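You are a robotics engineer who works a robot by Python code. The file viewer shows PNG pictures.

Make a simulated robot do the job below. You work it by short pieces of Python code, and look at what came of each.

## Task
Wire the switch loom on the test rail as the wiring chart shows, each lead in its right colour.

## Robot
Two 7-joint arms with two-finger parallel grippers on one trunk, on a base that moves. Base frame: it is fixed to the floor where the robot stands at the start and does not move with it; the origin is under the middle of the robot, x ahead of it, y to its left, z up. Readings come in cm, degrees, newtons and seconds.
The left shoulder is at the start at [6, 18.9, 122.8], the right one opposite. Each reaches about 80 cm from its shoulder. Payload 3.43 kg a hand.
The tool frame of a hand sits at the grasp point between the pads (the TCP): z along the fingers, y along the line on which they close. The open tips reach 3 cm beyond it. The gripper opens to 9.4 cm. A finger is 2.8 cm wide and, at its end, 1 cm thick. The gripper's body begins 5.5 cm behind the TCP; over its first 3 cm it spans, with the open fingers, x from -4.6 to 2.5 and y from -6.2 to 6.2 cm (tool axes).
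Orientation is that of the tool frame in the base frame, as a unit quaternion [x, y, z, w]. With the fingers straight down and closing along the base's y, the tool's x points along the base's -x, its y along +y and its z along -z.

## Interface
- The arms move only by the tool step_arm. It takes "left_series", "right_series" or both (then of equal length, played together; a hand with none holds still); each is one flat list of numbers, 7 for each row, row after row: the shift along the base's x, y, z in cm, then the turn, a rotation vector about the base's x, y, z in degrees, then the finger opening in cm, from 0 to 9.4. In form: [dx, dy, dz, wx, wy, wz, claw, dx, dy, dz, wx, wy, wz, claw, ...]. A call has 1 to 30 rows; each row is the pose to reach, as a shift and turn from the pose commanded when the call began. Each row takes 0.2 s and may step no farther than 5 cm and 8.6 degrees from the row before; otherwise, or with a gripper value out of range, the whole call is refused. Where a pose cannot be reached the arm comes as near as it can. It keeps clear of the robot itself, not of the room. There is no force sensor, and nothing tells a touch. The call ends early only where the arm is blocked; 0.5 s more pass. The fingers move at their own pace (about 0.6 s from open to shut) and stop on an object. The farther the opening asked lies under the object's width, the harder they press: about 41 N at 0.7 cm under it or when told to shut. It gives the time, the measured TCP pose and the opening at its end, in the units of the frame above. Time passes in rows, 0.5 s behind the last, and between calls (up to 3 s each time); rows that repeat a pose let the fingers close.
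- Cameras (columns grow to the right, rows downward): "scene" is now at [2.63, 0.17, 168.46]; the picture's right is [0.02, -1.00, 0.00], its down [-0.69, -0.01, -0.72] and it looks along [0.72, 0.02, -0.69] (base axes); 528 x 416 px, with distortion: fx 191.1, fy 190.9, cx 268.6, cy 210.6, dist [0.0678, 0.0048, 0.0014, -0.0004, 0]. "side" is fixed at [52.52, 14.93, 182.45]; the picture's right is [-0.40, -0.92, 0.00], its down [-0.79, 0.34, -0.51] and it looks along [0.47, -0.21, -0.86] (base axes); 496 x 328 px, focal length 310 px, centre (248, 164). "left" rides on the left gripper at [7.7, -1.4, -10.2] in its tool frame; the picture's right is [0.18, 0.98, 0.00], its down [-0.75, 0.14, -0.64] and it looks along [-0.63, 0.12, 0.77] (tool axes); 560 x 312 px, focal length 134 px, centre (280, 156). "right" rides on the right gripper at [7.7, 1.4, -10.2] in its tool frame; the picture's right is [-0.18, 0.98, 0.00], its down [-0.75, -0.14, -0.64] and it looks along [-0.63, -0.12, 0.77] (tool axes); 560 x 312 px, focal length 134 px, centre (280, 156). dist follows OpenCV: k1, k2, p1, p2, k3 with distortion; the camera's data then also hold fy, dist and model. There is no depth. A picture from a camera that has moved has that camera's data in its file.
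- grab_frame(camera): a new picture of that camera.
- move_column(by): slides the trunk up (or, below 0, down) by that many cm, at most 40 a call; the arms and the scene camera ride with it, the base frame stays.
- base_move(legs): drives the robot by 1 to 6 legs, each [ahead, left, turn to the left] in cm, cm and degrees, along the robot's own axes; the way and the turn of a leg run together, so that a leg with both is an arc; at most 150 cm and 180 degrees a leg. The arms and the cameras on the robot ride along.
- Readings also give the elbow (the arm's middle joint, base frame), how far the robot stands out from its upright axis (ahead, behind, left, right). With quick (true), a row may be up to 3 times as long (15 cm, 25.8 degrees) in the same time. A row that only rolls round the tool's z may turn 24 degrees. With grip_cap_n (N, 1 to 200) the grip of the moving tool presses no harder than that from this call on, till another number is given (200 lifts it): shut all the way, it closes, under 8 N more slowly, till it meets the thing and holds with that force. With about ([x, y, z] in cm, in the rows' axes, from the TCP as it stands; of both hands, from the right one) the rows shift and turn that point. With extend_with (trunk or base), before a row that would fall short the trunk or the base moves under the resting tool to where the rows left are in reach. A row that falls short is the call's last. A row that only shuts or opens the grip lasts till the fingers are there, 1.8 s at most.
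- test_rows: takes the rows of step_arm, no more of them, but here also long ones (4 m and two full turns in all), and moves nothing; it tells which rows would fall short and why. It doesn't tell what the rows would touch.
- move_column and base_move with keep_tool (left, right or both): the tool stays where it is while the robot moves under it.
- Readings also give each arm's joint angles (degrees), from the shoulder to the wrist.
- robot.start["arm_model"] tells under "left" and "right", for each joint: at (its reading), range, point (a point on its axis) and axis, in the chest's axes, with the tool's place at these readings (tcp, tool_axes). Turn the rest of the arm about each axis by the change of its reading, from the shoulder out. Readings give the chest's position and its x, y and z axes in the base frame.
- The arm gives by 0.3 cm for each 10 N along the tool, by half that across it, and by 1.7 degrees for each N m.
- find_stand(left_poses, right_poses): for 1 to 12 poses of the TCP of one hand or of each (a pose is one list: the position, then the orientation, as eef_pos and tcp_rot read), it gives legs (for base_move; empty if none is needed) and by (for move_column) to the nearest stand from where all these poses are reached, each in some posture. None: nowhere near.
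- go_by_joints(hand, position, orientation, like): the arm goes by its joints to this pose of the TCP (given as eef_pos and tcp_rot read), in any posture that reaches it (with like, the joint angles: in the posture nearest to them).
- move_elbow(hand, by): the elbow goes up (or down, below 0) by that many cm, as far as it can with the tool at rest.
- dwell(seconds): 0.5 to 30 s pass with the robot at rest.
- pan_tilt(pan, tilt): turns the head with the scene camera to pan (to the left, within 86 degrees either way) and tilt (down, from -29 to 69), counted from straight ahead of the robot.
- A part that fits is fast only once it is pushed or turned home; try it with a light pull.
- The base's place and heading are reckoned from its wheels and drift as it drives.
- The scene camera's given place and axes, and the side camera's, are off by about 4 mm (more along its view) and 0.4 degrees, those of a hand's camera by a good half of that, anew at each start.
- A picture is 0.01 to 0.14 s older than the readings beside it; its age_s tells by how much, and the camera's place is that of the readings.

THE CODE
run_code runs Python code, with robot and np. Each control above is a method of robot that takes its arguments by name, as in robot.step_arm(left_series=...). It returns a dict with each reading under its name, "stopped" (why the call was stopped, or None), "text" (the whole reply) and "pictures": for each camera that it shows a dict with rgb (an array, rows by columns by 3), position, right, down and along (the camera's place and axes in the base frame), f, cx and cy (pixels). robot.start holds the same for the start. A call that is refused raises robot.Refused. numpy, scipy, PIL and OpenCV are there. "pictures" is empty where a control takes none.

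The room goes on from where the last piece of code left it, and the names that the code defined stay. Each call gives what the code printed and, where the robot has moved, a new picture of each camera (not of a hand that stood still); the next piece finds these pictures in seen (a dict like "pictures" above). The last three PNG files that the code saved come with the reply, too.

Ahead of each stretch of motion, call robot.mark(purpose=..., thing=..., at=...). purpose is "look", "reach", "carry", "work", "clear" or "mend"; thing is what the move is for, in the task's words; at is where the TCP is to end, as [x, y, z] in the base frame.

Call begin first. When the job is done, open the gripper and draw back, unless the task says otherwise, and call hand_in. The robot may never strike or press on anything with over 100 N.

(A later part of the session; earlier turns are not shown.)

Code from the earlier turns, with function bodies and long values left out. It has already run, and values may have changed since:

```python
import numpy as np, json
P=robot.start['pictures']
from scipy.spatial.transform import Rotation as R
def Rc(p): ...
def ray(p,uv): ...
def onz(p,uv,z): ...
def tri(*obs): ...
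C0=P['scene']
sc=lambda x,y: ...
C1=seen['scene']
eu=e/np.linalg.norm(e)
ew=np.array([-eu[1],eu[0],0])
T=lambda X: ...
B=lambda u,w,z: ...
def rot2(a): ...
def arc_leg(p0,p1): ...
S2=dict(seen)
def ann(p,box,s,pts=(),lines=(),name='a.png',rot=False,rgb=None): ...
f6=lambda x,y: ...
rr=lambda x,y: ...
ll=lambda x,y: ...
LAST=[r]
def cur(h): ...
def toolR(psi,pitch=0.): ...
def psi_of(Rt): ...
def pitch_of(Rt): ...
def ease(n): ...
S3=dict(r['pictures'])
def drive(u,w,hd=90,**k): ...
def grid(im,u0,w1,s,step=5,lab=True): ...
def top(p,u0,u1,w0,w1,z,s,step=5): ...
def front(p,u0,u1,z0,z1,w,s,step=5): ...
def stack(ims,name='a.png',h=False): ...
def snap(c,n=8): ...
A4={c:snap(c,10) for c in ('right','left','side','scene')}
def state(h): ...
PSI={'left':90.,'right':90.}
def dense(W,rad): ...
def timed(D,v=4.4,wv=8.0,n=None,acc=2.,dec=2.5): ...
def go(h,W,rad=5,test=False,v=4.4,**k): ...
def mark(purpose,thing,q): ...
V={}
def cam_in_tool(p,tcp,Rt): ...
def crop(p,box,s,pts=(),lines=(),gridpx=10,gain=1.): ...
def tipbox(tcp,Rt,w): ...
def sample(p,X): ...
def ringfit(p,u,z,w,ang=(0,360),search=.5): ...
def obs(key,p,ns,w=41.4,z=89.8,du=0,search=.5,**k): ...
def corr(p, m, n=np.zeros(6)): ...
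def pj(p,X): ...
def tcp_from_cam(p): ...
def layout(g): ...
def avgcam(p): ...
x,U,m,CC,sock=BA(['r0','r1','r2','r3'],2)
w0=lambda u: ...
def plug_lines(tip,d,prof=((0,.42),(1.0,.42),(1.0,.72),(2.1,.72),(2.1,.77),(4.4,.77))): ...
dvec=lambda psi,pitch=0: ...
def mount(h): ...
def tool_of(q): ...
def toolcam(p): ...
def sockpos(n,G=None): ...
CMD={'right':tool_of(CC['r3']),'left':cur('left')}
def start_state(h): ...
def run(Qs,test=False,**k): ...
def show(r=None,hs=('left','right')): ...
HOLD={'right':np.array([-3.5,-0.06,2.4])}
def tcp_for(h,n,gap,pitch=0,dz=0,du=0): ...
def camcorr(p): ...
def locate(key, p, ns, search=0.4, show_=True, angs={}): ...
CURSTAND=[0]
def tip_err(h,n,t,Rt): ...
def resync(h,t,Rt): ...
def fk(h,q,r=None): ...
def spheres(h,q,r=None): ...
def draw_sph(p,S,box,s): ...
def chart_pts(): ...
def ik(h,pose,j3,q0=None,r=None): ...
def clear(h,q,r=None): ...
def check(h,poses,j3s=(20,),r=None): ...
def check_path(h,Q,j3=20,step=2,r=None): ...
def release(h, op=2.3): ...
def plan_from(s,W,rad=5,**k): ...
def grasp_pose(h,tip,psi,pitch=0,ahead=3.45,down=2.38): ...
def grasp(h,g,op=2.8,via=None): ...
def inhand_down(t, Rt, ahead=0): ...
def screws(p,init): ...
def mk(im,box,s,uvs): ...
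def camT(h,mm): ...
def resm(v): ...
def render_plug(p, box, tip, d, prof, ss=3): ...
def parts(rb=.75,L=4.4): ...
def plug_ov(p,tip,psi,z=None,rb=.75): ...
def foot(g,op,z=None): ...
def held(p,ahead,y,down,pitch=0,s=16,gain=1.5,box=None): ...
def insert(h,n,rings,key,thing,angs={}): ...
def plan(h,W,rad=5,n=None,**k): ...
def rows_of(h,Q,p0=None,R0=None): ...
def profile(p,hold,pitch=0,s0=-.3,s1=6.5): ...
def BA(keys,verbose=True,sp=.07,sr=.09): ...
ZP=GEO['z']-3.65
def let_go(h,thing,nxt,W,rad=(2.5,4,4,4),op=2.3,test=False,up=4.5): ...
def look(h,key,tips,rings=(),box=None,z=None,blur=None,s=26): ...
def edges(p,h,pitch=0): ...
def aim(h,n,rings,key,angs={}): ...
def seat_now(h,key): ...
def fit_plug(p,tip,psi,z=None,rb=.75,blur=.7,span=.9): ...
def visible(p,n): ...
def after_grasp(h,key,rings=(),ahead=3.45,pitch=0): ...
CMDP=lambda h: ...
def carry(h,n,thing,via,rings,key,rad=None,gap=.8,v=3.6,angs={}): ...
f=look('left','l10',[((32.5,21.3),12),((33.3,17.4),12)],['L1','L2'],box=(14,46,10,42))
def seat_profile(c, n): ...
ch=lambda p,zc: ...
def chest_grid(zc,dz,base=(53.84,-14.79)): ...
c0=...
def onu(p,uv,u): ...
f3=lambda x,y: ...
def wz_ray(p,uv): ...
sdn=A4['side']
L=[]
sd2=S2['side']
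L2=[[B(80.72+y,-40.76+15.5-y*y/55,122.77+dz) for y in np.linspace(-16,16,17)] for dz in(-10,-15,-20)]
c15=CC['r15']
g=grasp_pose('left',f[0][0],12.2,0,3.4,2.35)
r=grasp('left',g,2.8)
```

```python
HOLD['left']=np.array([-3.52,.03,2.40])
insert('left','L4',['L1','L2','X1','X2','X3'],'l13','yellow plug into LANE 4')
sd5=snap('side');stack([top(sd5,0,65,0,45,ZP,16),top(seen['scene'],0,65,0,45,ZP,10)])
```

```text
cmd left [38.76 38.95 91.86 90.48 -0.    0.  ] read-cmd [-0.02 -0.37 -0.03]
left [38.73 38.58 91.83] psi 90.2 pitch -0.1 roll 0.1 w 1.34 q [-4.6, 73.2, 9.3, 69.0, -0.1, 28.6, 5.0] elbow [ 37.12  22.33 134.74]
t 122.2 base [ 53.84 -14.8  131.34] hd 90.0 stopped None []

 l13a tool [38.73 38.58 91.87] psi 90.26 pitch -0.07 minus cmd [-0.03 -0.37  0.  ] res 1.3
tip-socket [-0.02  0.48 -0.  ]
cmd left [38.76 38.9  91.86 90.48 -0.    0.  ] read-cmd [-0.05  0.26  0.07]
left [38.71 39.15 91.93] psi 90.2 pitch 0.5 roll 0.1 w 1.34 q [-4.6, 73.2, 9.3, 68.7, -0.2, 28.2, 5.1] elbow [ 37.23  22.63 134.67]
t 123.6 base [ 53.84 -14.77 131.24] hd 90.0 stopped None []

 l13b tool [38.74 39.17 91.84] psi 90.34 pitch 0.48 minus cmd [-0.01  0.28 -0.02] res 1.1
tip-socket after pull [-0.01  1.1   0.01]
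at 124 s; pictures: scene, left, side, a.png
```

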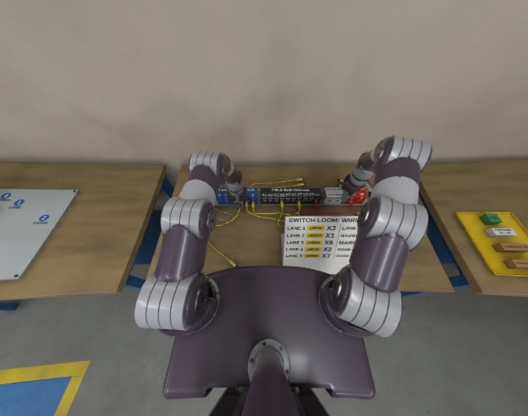

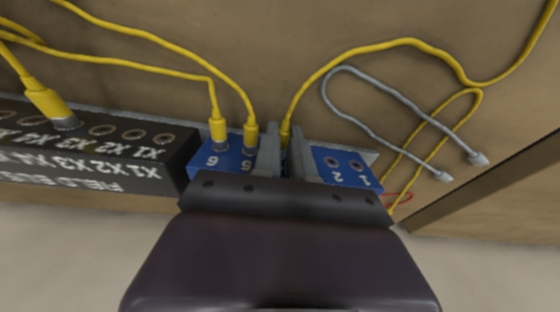

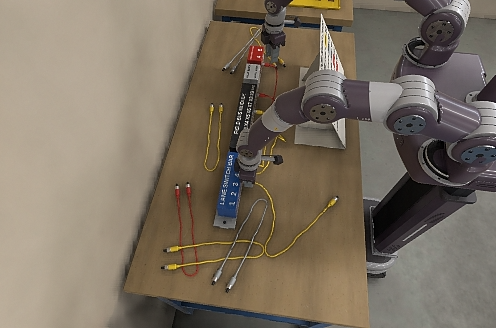

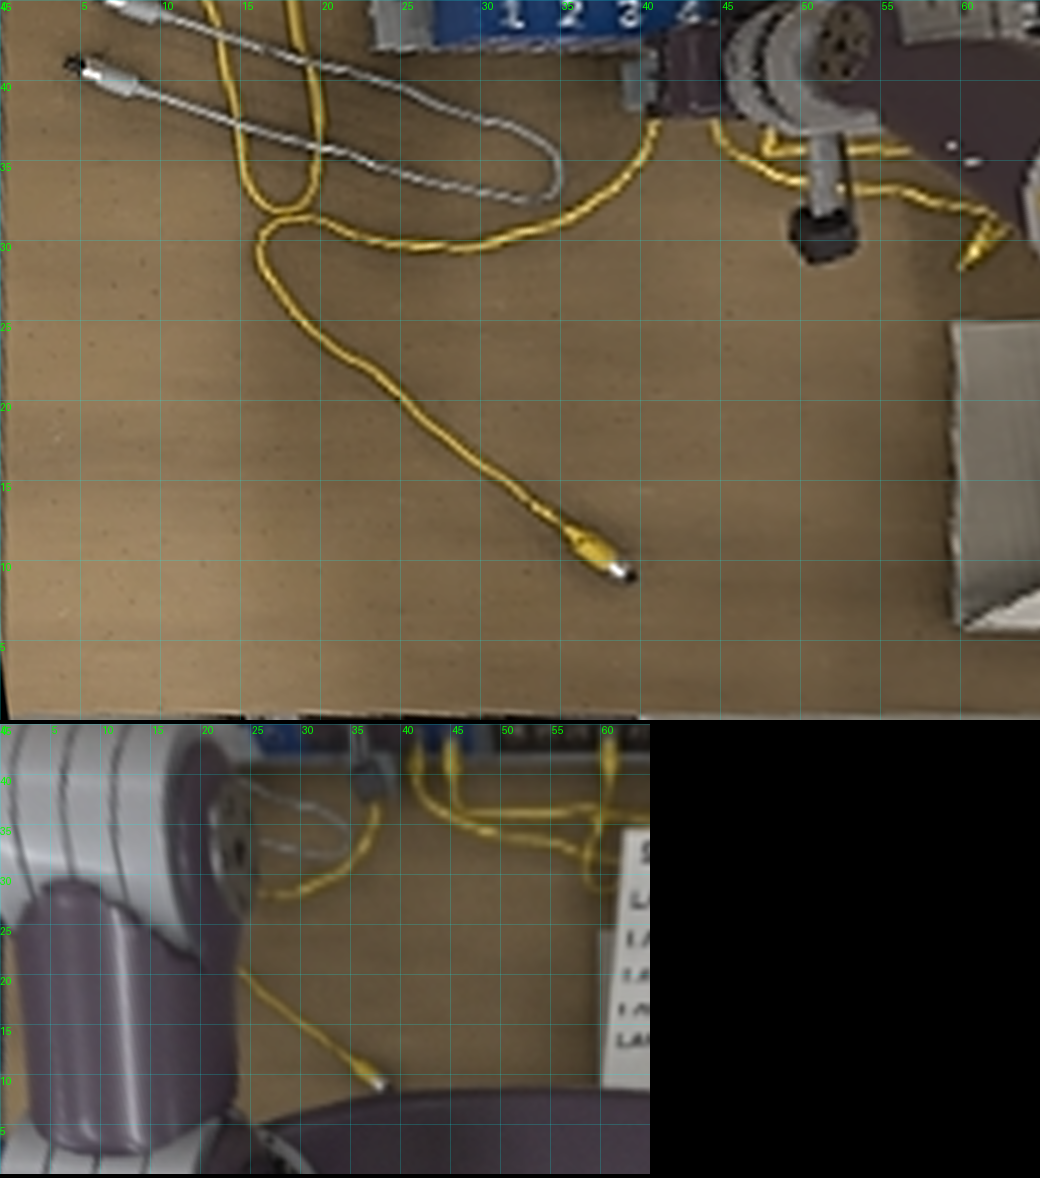

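```python
seat_now('left','l13b')
W=[(37.5,24,99,25,0,3),(36,12,94.5,-40,0,3)]
tt=let_go('left','yellow plug in LANE 4','third yellow lead, second plug',W+[(36.9,11.1,88.2,-40,0,3)],test=True)
if 'every row' in tt['text']:
    let_go('left','yellow plug in LANE 4','third yellow lead, second plug',W)
    f=look('left','l14',[((39.6,8.9),-40)])
```

```text
clear/err [(20.5, 23, 0.0), (19.3, 17, 0.0), (17.3, 17, 0.0), (17.8, 17, 0.0), (17.4, 22, 0.0), (18.2, 22, 0.0), (17.6, 21, 0.0), (17.5, 21, 0.0)]
20 rows
TEST every row is in reach
clear/err [(20.5, 23, 0.0), (19.3, 17, 0.0), (17.3, 17, 0.0), (17.8, 22, 0.0), (17.4, 22, 0.0), (18.3, 22, 0.0), (18.4, 20, 0.0), (18.4, 20, 0.0)]
19 rows
cmd left [38.74 39.17 91.84 90.48  0.    2.3 ] read-cmd [-0.12 -0.18 -0.14]
left [38.62 38.99 91.7 ] psi 90.2 pitch -0.0 roll 0.2 w 2.36 q [-4.5, 73.9, 8.9, 67.8, -0.1, 29.3, 5.0] elbow [ 37.18  22.44 134.18]
t 124.3 base [ 53.84 -14.8  131.28] hd 90.0 stopped None []
cmd left [ 36.   12.   94.5 -40.    0.    3. ] read-cmd [-0.04 -0.11  0.  ]
left [35.96 11.89 94.5 ] psi -40.0 pitch 0.1 roll -0.2 w 2.93 q [-2.9, 43.1, 41.5, 116.3, 0.0, -20.8, -127.0] elbow [ 36.01  18.08 141.67]
t 128.4 base [ 53.84 -14.79 131.96] hd 90.0 stopped None []
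tool [35.87 11.88 94.51] minus cmd [-0.13 -0.12  0.01]
plug tip [39.28  8.47] psi -39.6 cost 0.154
at 128 s; pictures: scene, left, side, a.png
```

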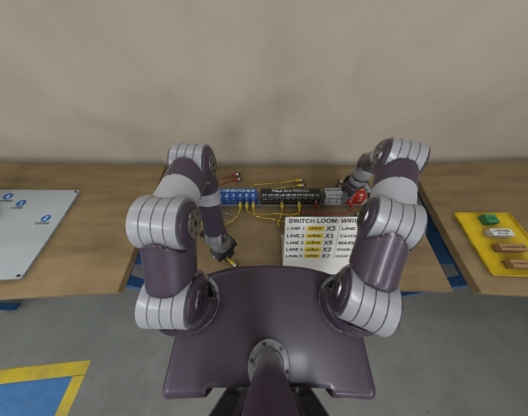

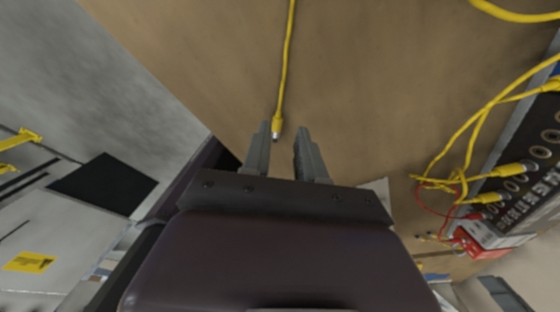

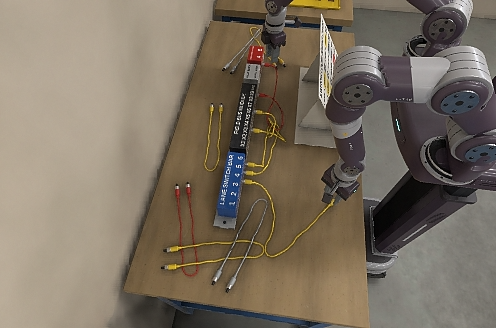

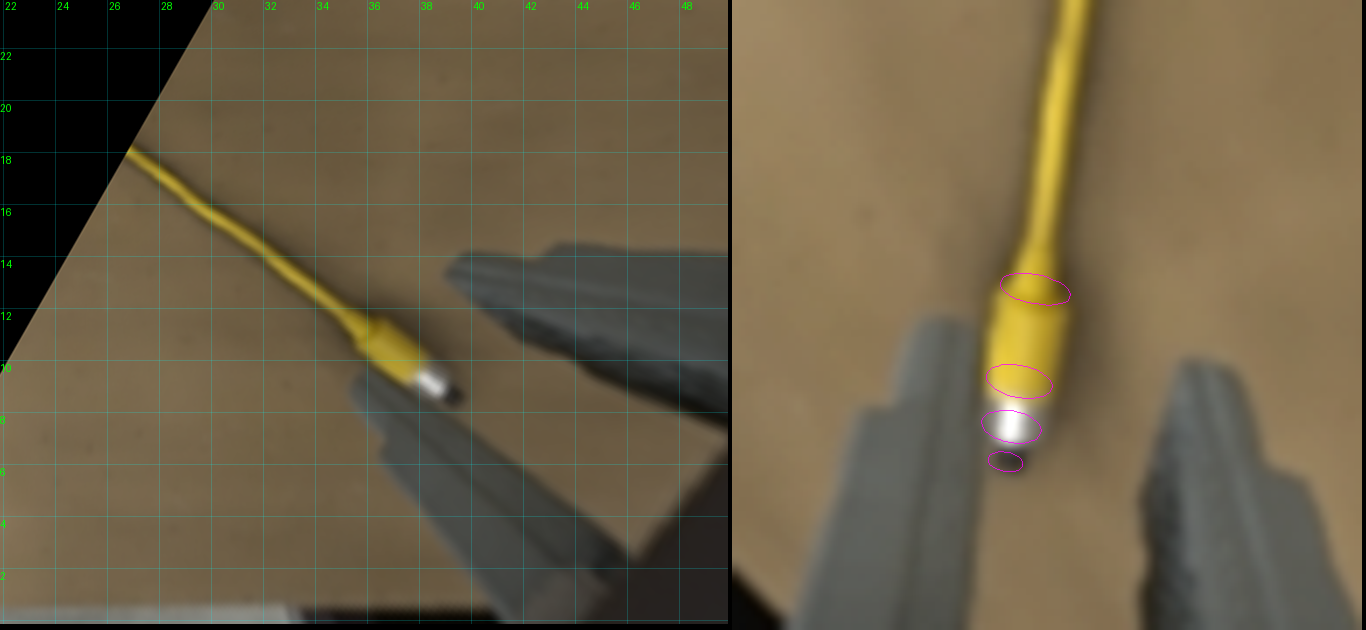

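```python
g=grasp_pose('left',f[0][0],-39.5,0,3.42,2.33);print(g)
mark('reach','third yellow lead, second plug',g)
r=grasp('left',g,2.8)
t,Rt=after_grasp('left','l15',[],3.45);HOLD['left'][2]+=.06
held(V['l15'],3.45,.03,HOLD['left'][2],0,s=12,gain=1.5).save('b.png')
if 1.2<r['left_gripper_width']<1.5:
    carry('left','X2','third yellow lead to X2',[(37,11.5,93,-36),(47,29,98,45),(53.5,35.5,97,85)],['L1','L2','L3','X5','X6','X8','X9'],'l16',rad=[3,5,3,1.2])
```

```text
[ 36.62  10.62  88.14 -39.5    0.  ]
7 rows
cmd left [ 36.62  10.62  88.14 -39.5    0.     0.  ] read-cmd [ 0.03 -0.1  -0.02]
left [36.64 10.52 88.12] psi -39.5 pitch -0.2 roll -0.1 w 1.35 q [-5.5, 55.8, 44.9, 105.4, 0.3, -26.1, -124.1] elbow [ 37.52  19.23 134.38]
t 130.2 base [ 53.84 -14.79 131.96] hd 90.0 stopped None []
tool [36.65 10.58 88.14] minus cmd [ 0.03 -0.04 -0.01]
down 2.3175559481116976
edges: nut/body 2.15 rear 4.90
20 rows
clear/err [(17.7, 21, 0.0), (15.5, 22, 0.0), (12.7, 22, 0.0), (10.6, 17, 0.0), (8.7, 17, 0.0), (7.8, 23, 0.0), (9.1, 23, 0.0), (9.6, 23, 0.0)]
TEST every row is in reach
cmd left [54.56 37.5  91.84 90.48  0.    0.  ] read-cmd [-0.03 -0.06 -0.18]
left [54.53 37.44 91.66] psi 90.2 pitch -0.0 roll 0.2 w 1.35 q [-23.0, 78.4, 9.0, 57.1, -0.2, 35.4, 23.5] elbow [ 47.08  20.34 132.48]
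t 135.2 base [ 53.84 -14.79 132.03] hd 90.0 stopped None []
   L1 [-0.22 -0.05] 0.45;   L2 [-0.22 -0.06] 0.41;   L3 [-0.19 -0.06] 0.55;   X5 [ 0.02 -0.13] 0.42;   X6 [ 0.05 -0.14] 0.45;   X8 [ 0.13 -0.12] 0.60;   X9 [ 0.15 -0.14] 0.56;
 l16 tool [54.56 37.6  91.69] psi 90.32 pitch -0.06 minus cmd [-0.    0.1  -0.16] res 1.4
tip-socket [ 0.01 -0.7  -0.16]
edges: nut/body 2.16 rear 4.06
at 135 s; pictures: scene, left, side, b.png, a.png
```

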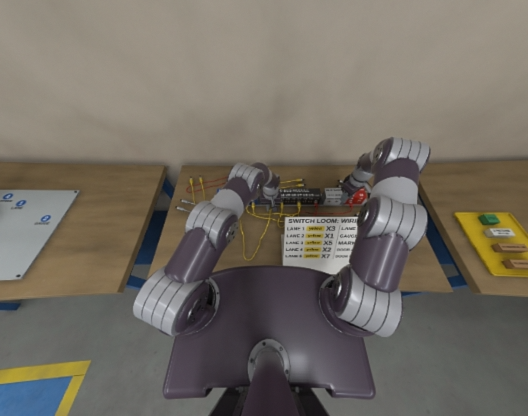

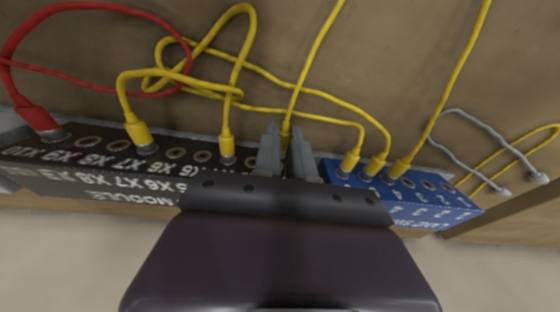

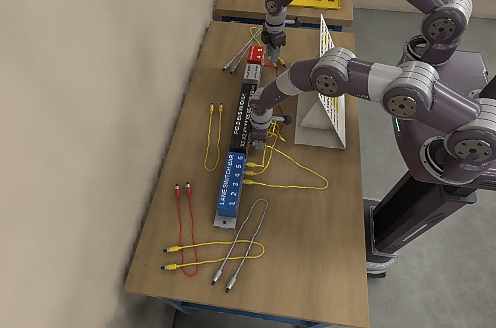

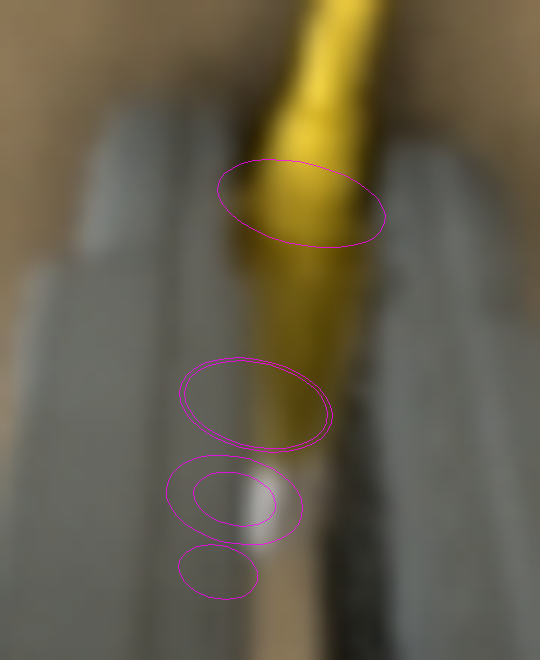

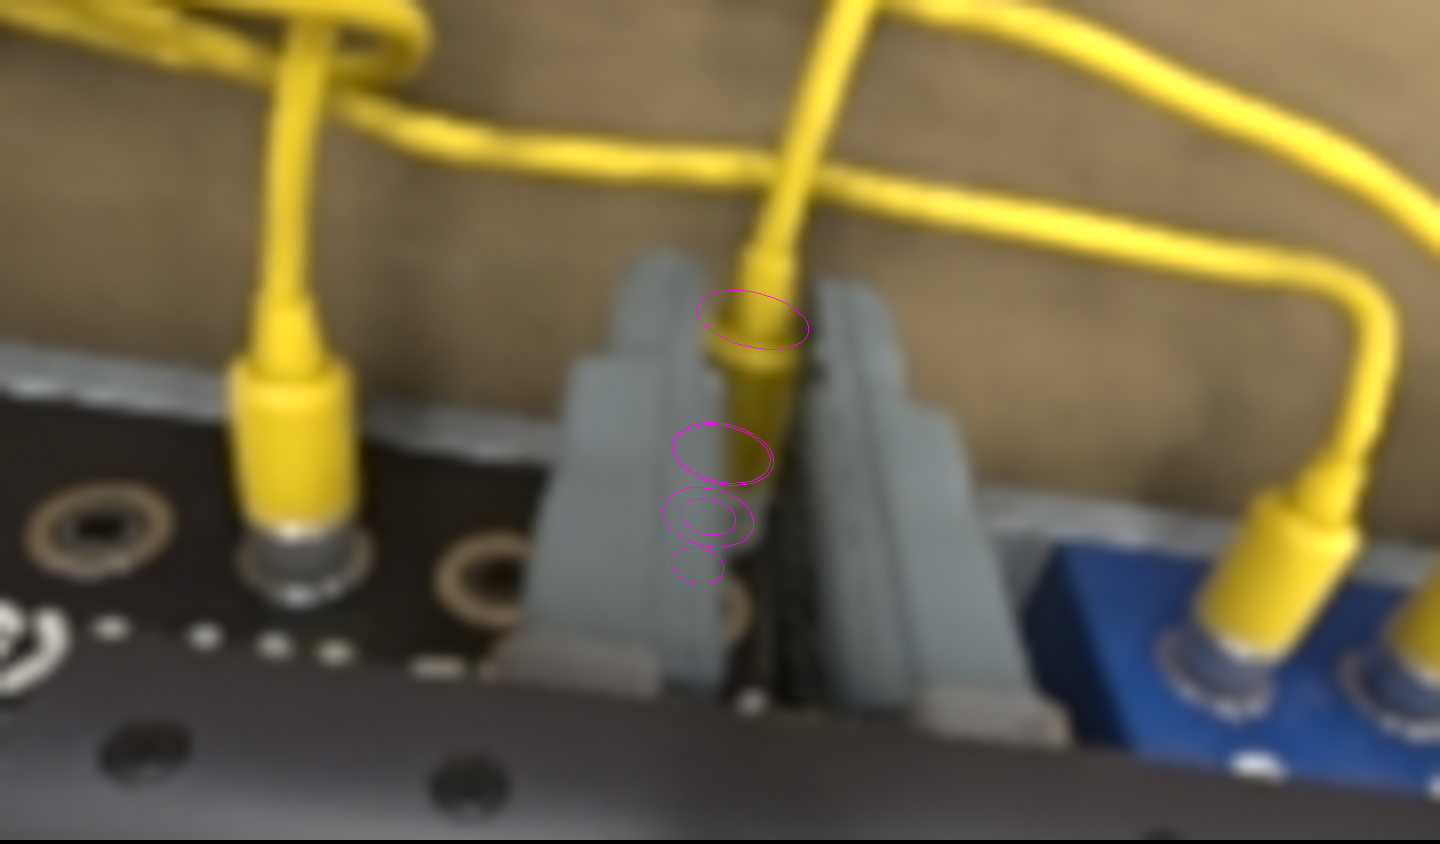

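```python
HOLD['left']=np.array([-3.55,.03,2.38])
insert('left','X2',['L1','L2','X5','X6','X8','X9'],'l17','yellow plug into X2')
```

```text
cmd left [54.55 39.05 91.84 90.48 -0.    0.  ] read-cmd [-0.1  -0.42 -0.02]
left [54.44 38.63 91.82] psi 90.2 pitch -0.7 roll 0.2 w 1.35 q [-22.4, 81.6, 6.7, 52.8, 0.1, 39.5, 22.6] elbow [ 46.86  20.47 131.46]
t 136.5 base [ 53.84 -14.8  131.87] hd 90.0 stopped None []

 l17a tool [54.55 38.69 91.78] psi 90.27 pitch -0.59 minus cmd [ 0.01 -0.36 -0.06] res 1.2
tip-socket [ 0.    0.47 -0.1 ]
cmd left [54.55 39.   91.84 90.48 -0.    0.  ] read-cmd [-0.02  0.25 -0.04]
left [54.53 39.25 91.8 ] psi 90.2 pitch -0.2 roll 0.1 w 1.35 q [-22.3, 81.4, 6.8, 52.7, -0.1, 39.0, 22.8] elbow [ 46.97  20.42 131.35]
t 138.1 base [ 53.84 -14.77 131.87] hd 90.0 stopped None []

 l17b tool [54.54 39.25 91.77] psi 90.32 pitch -0.16 minus cmd [-0.01  0.25 -0.07] res 1.9
tip-socket after pull [-0.    1.04 -0.08]
at 138 s; pictures: scene, left, side
```

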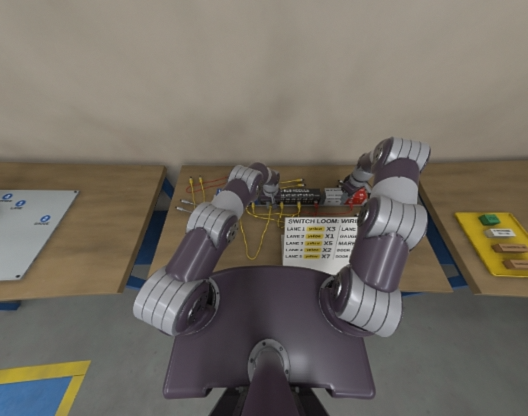

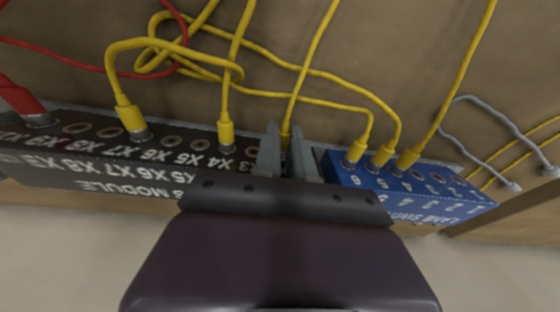

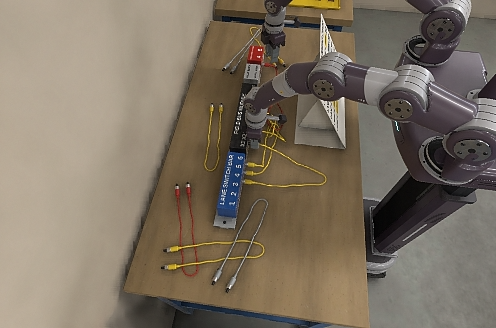

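```python
seat_now('left','l17b')
D=np.array([61-53.84,1.5+14.79])
let_go('left','yellow plug in X2','left grey lead, first plug',[(30,29,101,125,0,3),(9.2-D[0],39.3-D[1],96,160,0,3)],rad=(4,8),up=6.5)
def drive2(u,w,hd=90):
    r0=LAST[0];p0=np.array(r0['robot x, y, heading']);r=drive(u,w,hd);p1=np.array(r['robot x, y, heading'])
    dR=R.from_rotvec([0,0,p1[2]-p0[2]],degrees=True)
    for h in CMD:
        X,Rt=CMD[h];CMD[h]=(dR.apply(X-np.r_[p0[:2],0])+np.r_[p1[:2],0],dR*Rt);PSI[h]+=p1[2]-p0[2];print(h,'read-cmd',T(cur(h)[0])-T(CMD[h][0]),psi_of(cur(h)[1])-psi_of(CMD[h][1]))
    CURSTAND[0]+=1;return r
mark('reach','left grey lead, first plug',(8,40,88.2))
r=drive2(61,1.5)
```

```text
clear/err [(10.5, 23, 0.0), (9.5, 23, 0.0), (17.3, 23, 0.0), (28.0, 23, 0.0), (39.7, 23, 0.0), (41.8, 12, 0.0), (41.8, 12, 0.0)]
16 rows
cmd left [54.54 39.25 91.77 90.48  0.    2.3 ] read-cmd [0.06 0.   0.15]
left [54.6  39.25 91.92] psi 90.7 pitch -0.1 roll 0.2 w 2.37 q [-22.3, 82.1, 6.3, 51.9, -0.1, 39.9, 23.2] elbow [ 46.87  20.39 130.87]
t 138.9 base [ 53.84 -14.8  131.87] hd 90.0 stopped None []
cmd left [  2.04  23.01  96.   160.     0.     3.  ] read-cmd [-0.1  -0.02  0.07]
left [ 1.94 22.99 96.07] psi 159.8 pitch 0.1 roll 0.1 w 2.97 q [46.3, 60.9, 18.5, 73.8, -0.1, 26.7, 23.7] elbow [ 13.2   12.29 139.19]
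t 143.1 base [ 53.84 -14.79 131.96] hd 90.0 stopped None []
left [ 9.14 39.14 96.15] psi 159.9 pitch 0.1 roll 0.0 w 2.97 q [46.3, 60.8, 18.5, 73.9, -0.1, 26.6, 23.6] elbow [ 20.09  28.18 139.33]
right [ 97.02  53.87 101.61] psi 125.1 pitch 0.1 roll 0.1 w 2.95 q [20.7, 59.9, 12.2, 70.3, 0.3, 37.4, -56.0] elbow [ 90.46  35.59 141.48]
t 145.2 base [ 60.97   1.59 131.91] hd 90.2 stopped None []
right read-cmd [ 0.07 -0.13  0.11] -0.062393231970688134
left read-cmd [ 0.1  -0.07  0.15] -0.32224232919770657
at 145 s; pictures: scene, right, left, side
```

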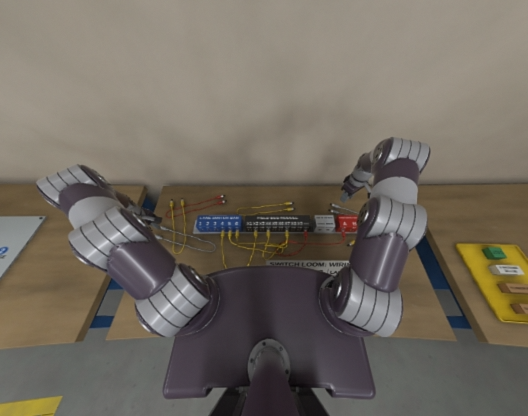

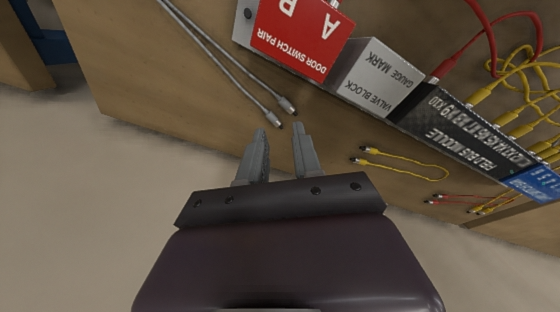

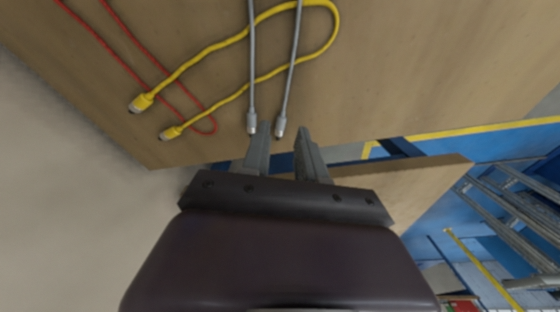

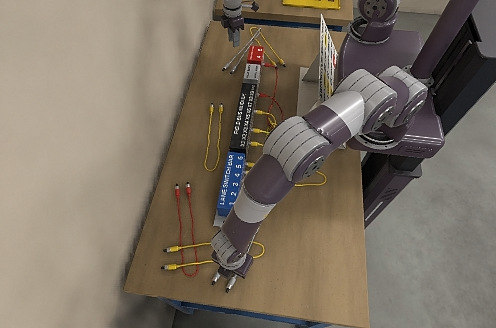

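```python
f=look('left','l18',[((4.3,41.0),160),((5.5,45.3),162)],box=(-2,30,28,66),s=20)
V['r22']=snap('right');CC['r22']=camcorr(V['r22']);stack([top(CC['r22'],60,125,36,70,ZP,22,2)],'b.png')
```

```text
tool [ 9.11 39.21 96.06] minus cmd [0.07 0.   0.06]
plug tip [ 3.88 40.53] psi 161.7 cost 0.124
plug tip [ 4.9  44.82] psi 167.2 cost 0.162
at 145 s; pictures: a.png, b.png
```

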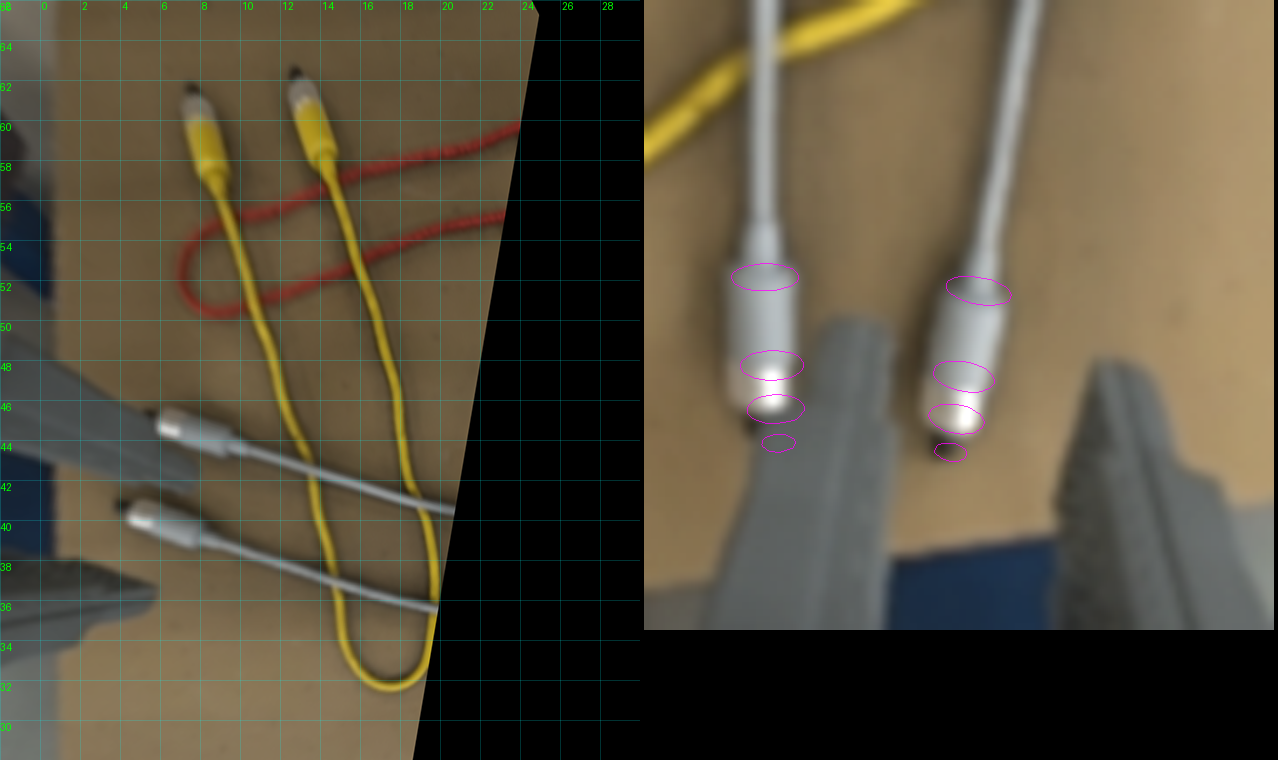

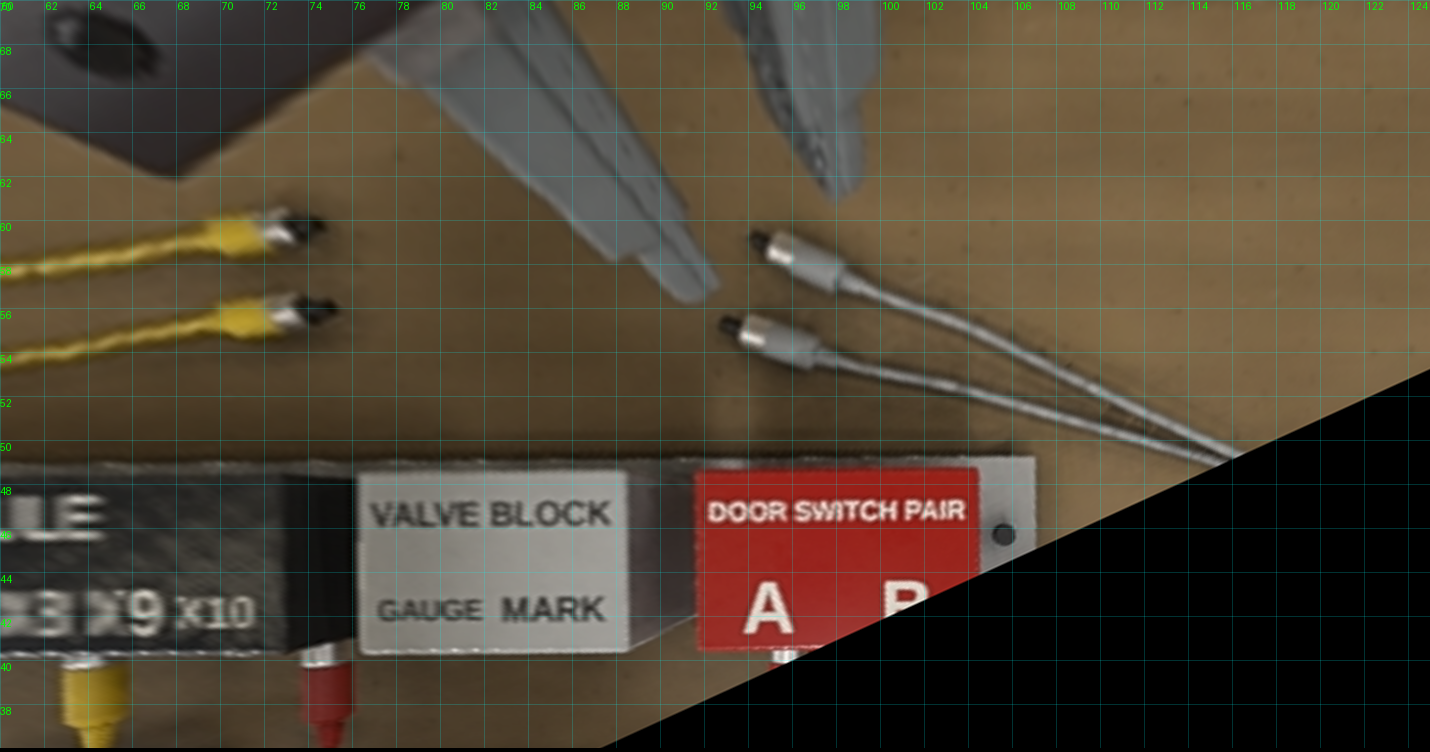

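```python
g=grasp_pose('left',(3.9,40.55),160.5,0,3.42,2.35);print(g)
mark('reach','left grey lead, first plug',g)
r=grasp('left',g,2.8)
t,Rt=after_grasp('left','l19',[],3.45);HOLD['left'][2]+=.03
held(V['l19'],3.45,.03,HOLD['left'][2],0,s=12,gain=1.5).save('b.png')
via=[(8,39.2,95,160),(34,31,108,145),(60,34,107,125),(82,36.3,100,95)]
q=tcp_for('left','GAUGE',.8,0);Q=plan('left',via+[q-[0,.7,-2.2,0,0],q],[4,8,8,4,1.2],v=3.8);print(len(Q));check_path('left',Q,10,2)
tt=run({'left':np.vstack([Q,np.r_[tcp_for('left','GAUGE',-1.75,0),0]])},test=True)
```

```text
[  7.13  39.44  88.16 160.5    0.  ]
7 rows
cmd left [  7.13  39.44  88.16 160.5    0.     0.  ] read-cmd [-0.03 -0.15 -0.05]
left [ 7.1  39.28 88.11] psi 160.5 pitch -0.1 roll 0.2 w 1.33 q [47.7, 78.3, 14.9, 58.3, -0.1, 28.6, 22.8] elbow [ 18.92  28.4  130.94]
t 147.0 base [ 60.97   1.58 131.92] hd 90.2 stopped None []
tool [ 7.04 39.34 88.08] minus cmd [-0.09 -0.1  -0.09]
down 2.2966942757680253
edges: nut/body 2.28 rear 4.10
27
clear/err [(30.7, 12, 0.0), (32.2, 12, 0.0), (32.8, 12, 0.0), (28.9, 23, 0.0), (22.5, 23, 0.0), (16.2, 23, 0.0), (10.7, 23, 0.0), (7.4, 23, 0.0), (6.9, 23, 0.0), (5.8, 23, 0.0), (4.8, 23, 0.0), (4.7, 23, 0.0), (7.3, 23, 0.0), (9.4, 23, 0.0), (9.4, 23, 0.0)]
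TEST every row is in reach
at 147 s; pictures: scene, left, side, b.png
```

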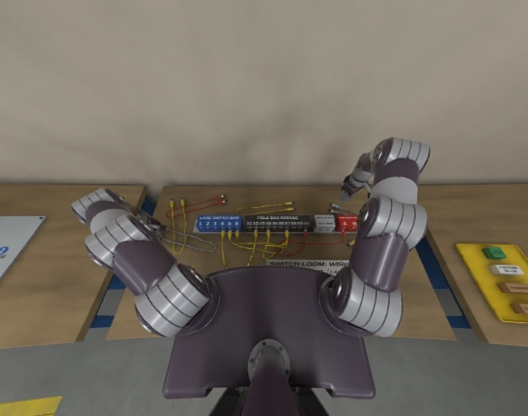

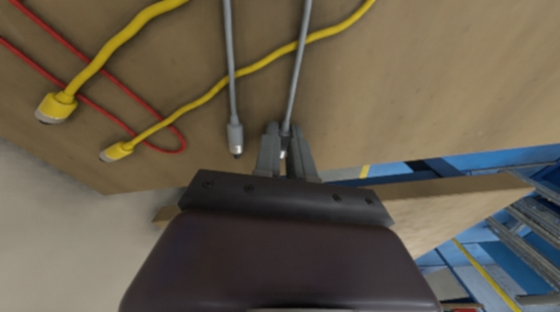

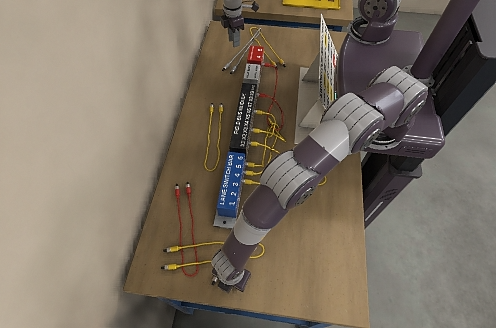

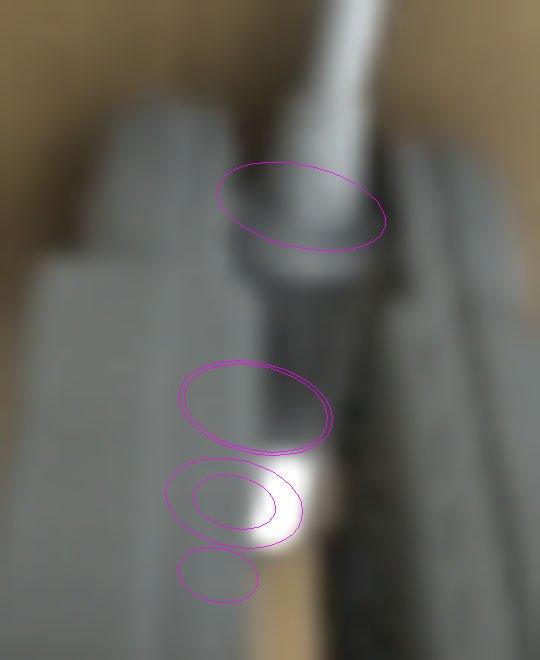

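```python
HOLD['left']=np.array([-3.52,.03,2.35])
carry('left','GAUGE','left grey lead to GAUGE',via,['X5','X6','X8','X9','MARK','B'],'l20',rad=[4,8,8,4,1.2],v=3.8)
sd5=snap('side');stack([top(sd5,0,95,5,66,ZP,15),front(CC['l20'],58,106,85,95,41.95,30,1)],'b.png')
```

```text
27 rows
clear/err [(31.0, 12, 0.0), (32.9, 12, 0.0), (28.9, 23, 0.0), (19.3, 23, 0.0), (10.7, 23, 0.0), (7.1, 23, 0.0), (5.8, 23, 0.0), (4.7, 23, 0.0), (7.2, 23, 0.0), (9.3, 23, 0.0)]
TEST every row is in reach
cmd left [85.56 37.69 91.81 90.48  0.    0.  ] read-cmd [-0.02 -0.26  0.04]
left [85.54 37.43 91.85] psi 90.0 pitch 0.1 roll 0.2 w 1.33 q [-55.6, 82.8, 9.2, 45.0, -0.2, 43.0, 55.8] elbow [ 68.19  25.37 129.87]
t 153.6 base [ 60.97   1.58 131.99] hd 90.2 stopped None []
   X5 [ 0.1  -0.01] 0.67;   X6 [0.08 0.04] 0.79;   X8 [0.05 0.01] 0.61;   X9 [0.02 0.01] 0.55;   MARK [-0.08 -0.02] 0.30;   B [-0.21 -0.03] 0.31;
 l20 tool [85.56 37.38 91.91] psi 90.10 pitch 0.01 minus cmd [-0.01 -0.31  0.1 ] res 0.9
tip-socket [ 0.01 -1.11  0.1 ]
edges: nut/body 1.82 rear 4.16
at 154 s; pictures: scene, left, side, a.png, b.png
```

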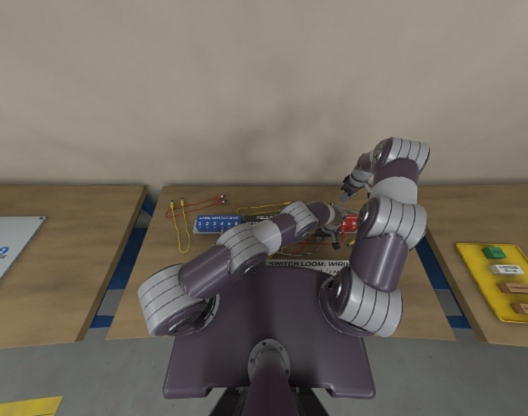

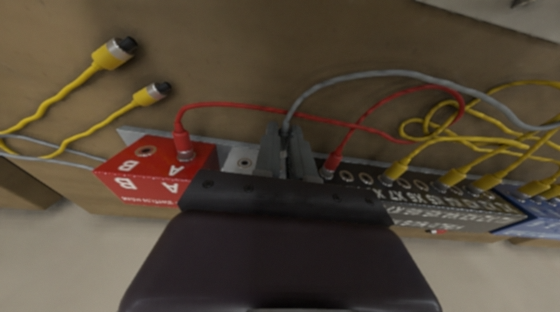

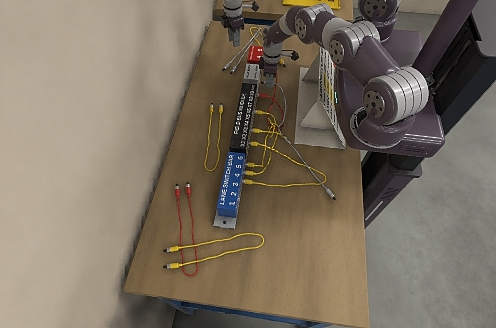

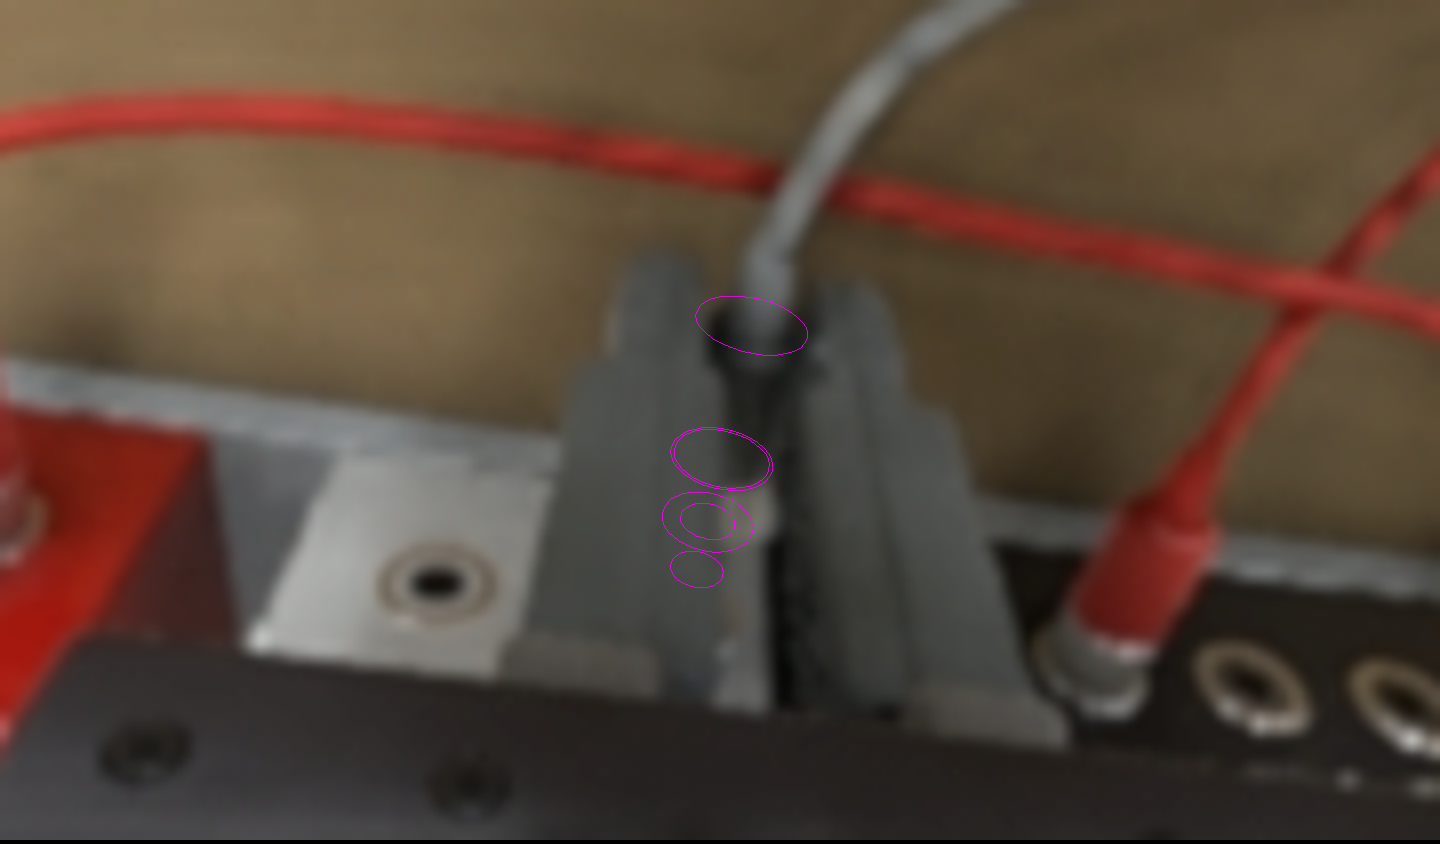

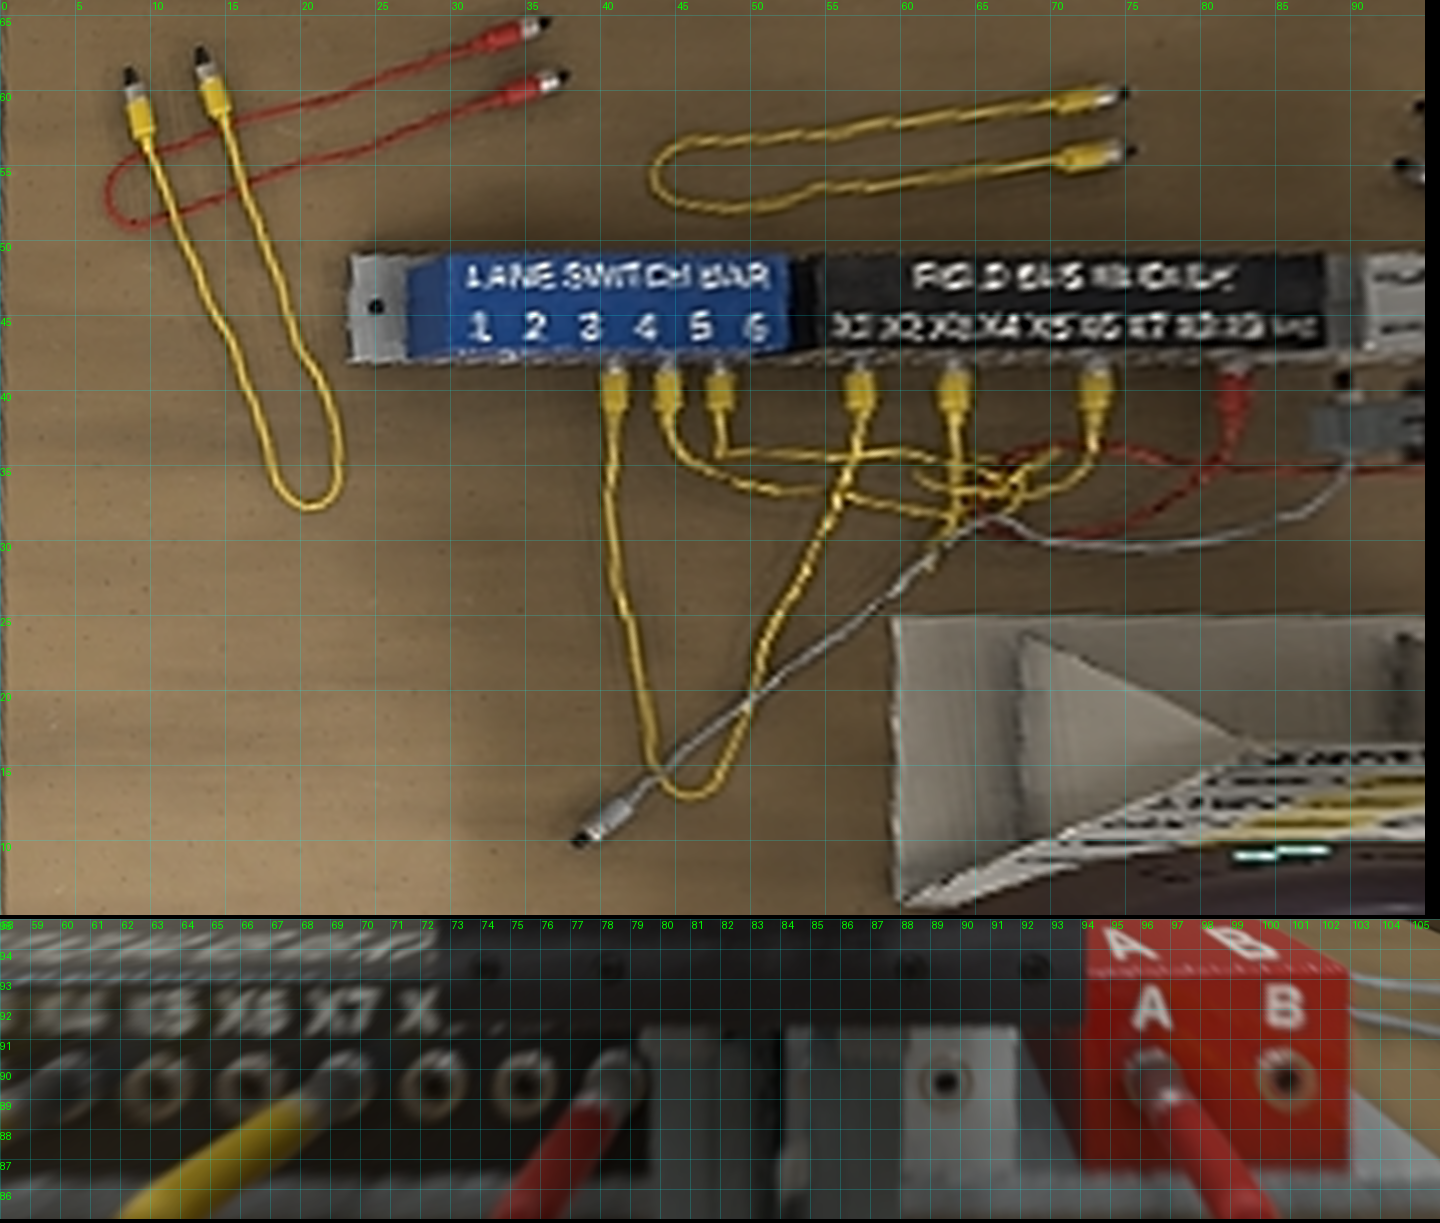

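```python
run({'left':np.array([np.r_[tcp_for('left','GAUGE',-1.75,0),0]])},test=True)
insert('left','GAUGE',['X5','X8','X9','MARK','B'],'l21','grey plug into GAUGE')
```

```text
TEST every row is in reach
cmd left [85.55 39.34 91.81 90.48 -0.    0.  ] read-cmd [-0.09 -0.08  0.15]
left [85.47 39.26 91.96] psi 90.1 pitch -0.2 roll 0.5 w 1.33 q [-53.9, 87.7, 5.5, 39.4, 0.1, 47.7, 53.8] elbow [ 67.42  25.97 128.06]
t 155.0 base [ 60.98   1.57 131.92] hd 90.2 stopped None []

 l21a tool [85.61 39.09 91.9 ] psi 90.05 pitch -0.28 minus cmd [ 0.06 -0.25  0.09] res 0.5
tip-socket [0.06 0.59 0.07]
cmd left [85.55 39.29 91.81 90.48 -0.    0.  ] read-cmd [-0.01  0.34 -0.02]
left [85.55 39.63 91.79] psi 90.2 pitch 0.2 roll 0.3 w 1.33 q [-53.9, 87.8, 5.5, 39.2, -0.5, 47.5, 54.3] elbow [ 67.59  26.12 128.15]
t 156.5 base [ 60.98   1.6  131.99] hd 90.2 stopped None []

 l21b tool [85.6  39.53 91.86] psi 90.22 pitch 0.19 minus cmd [0.05 0.24 0.05] res 0.7
tip-socket after pull [0.05 1.05 0.06]
at 157 s; pictures: scene, left, side
```

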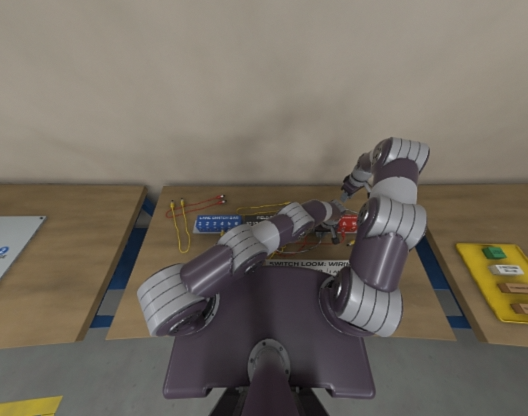

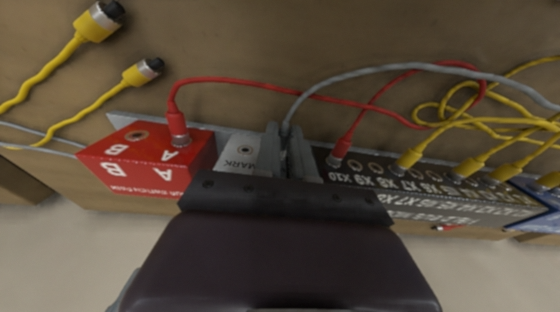

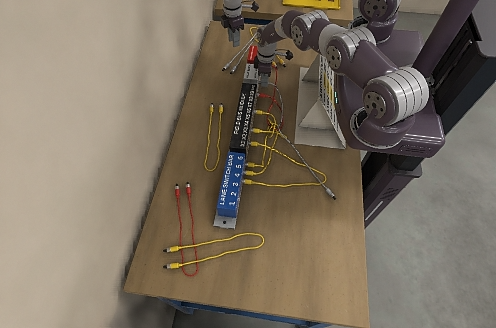

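```python
stack([top(c,104,132,36,58,85.45,26,50) for c in (CC['r12'],CC['r13b'])],'a.png',h=True)
stack([top(c,104,132,36,58,85.45,26,50) for c in (CC['l20'],CC['r3'])],'b.png',h=True)
stack([top(c,104,132,36,58,85.45,26,50) for c in (sd5,CC['r4'])],'c.png',h=True)
```

```text
at 157 s; pictures: a.png, b.png, c.png
```

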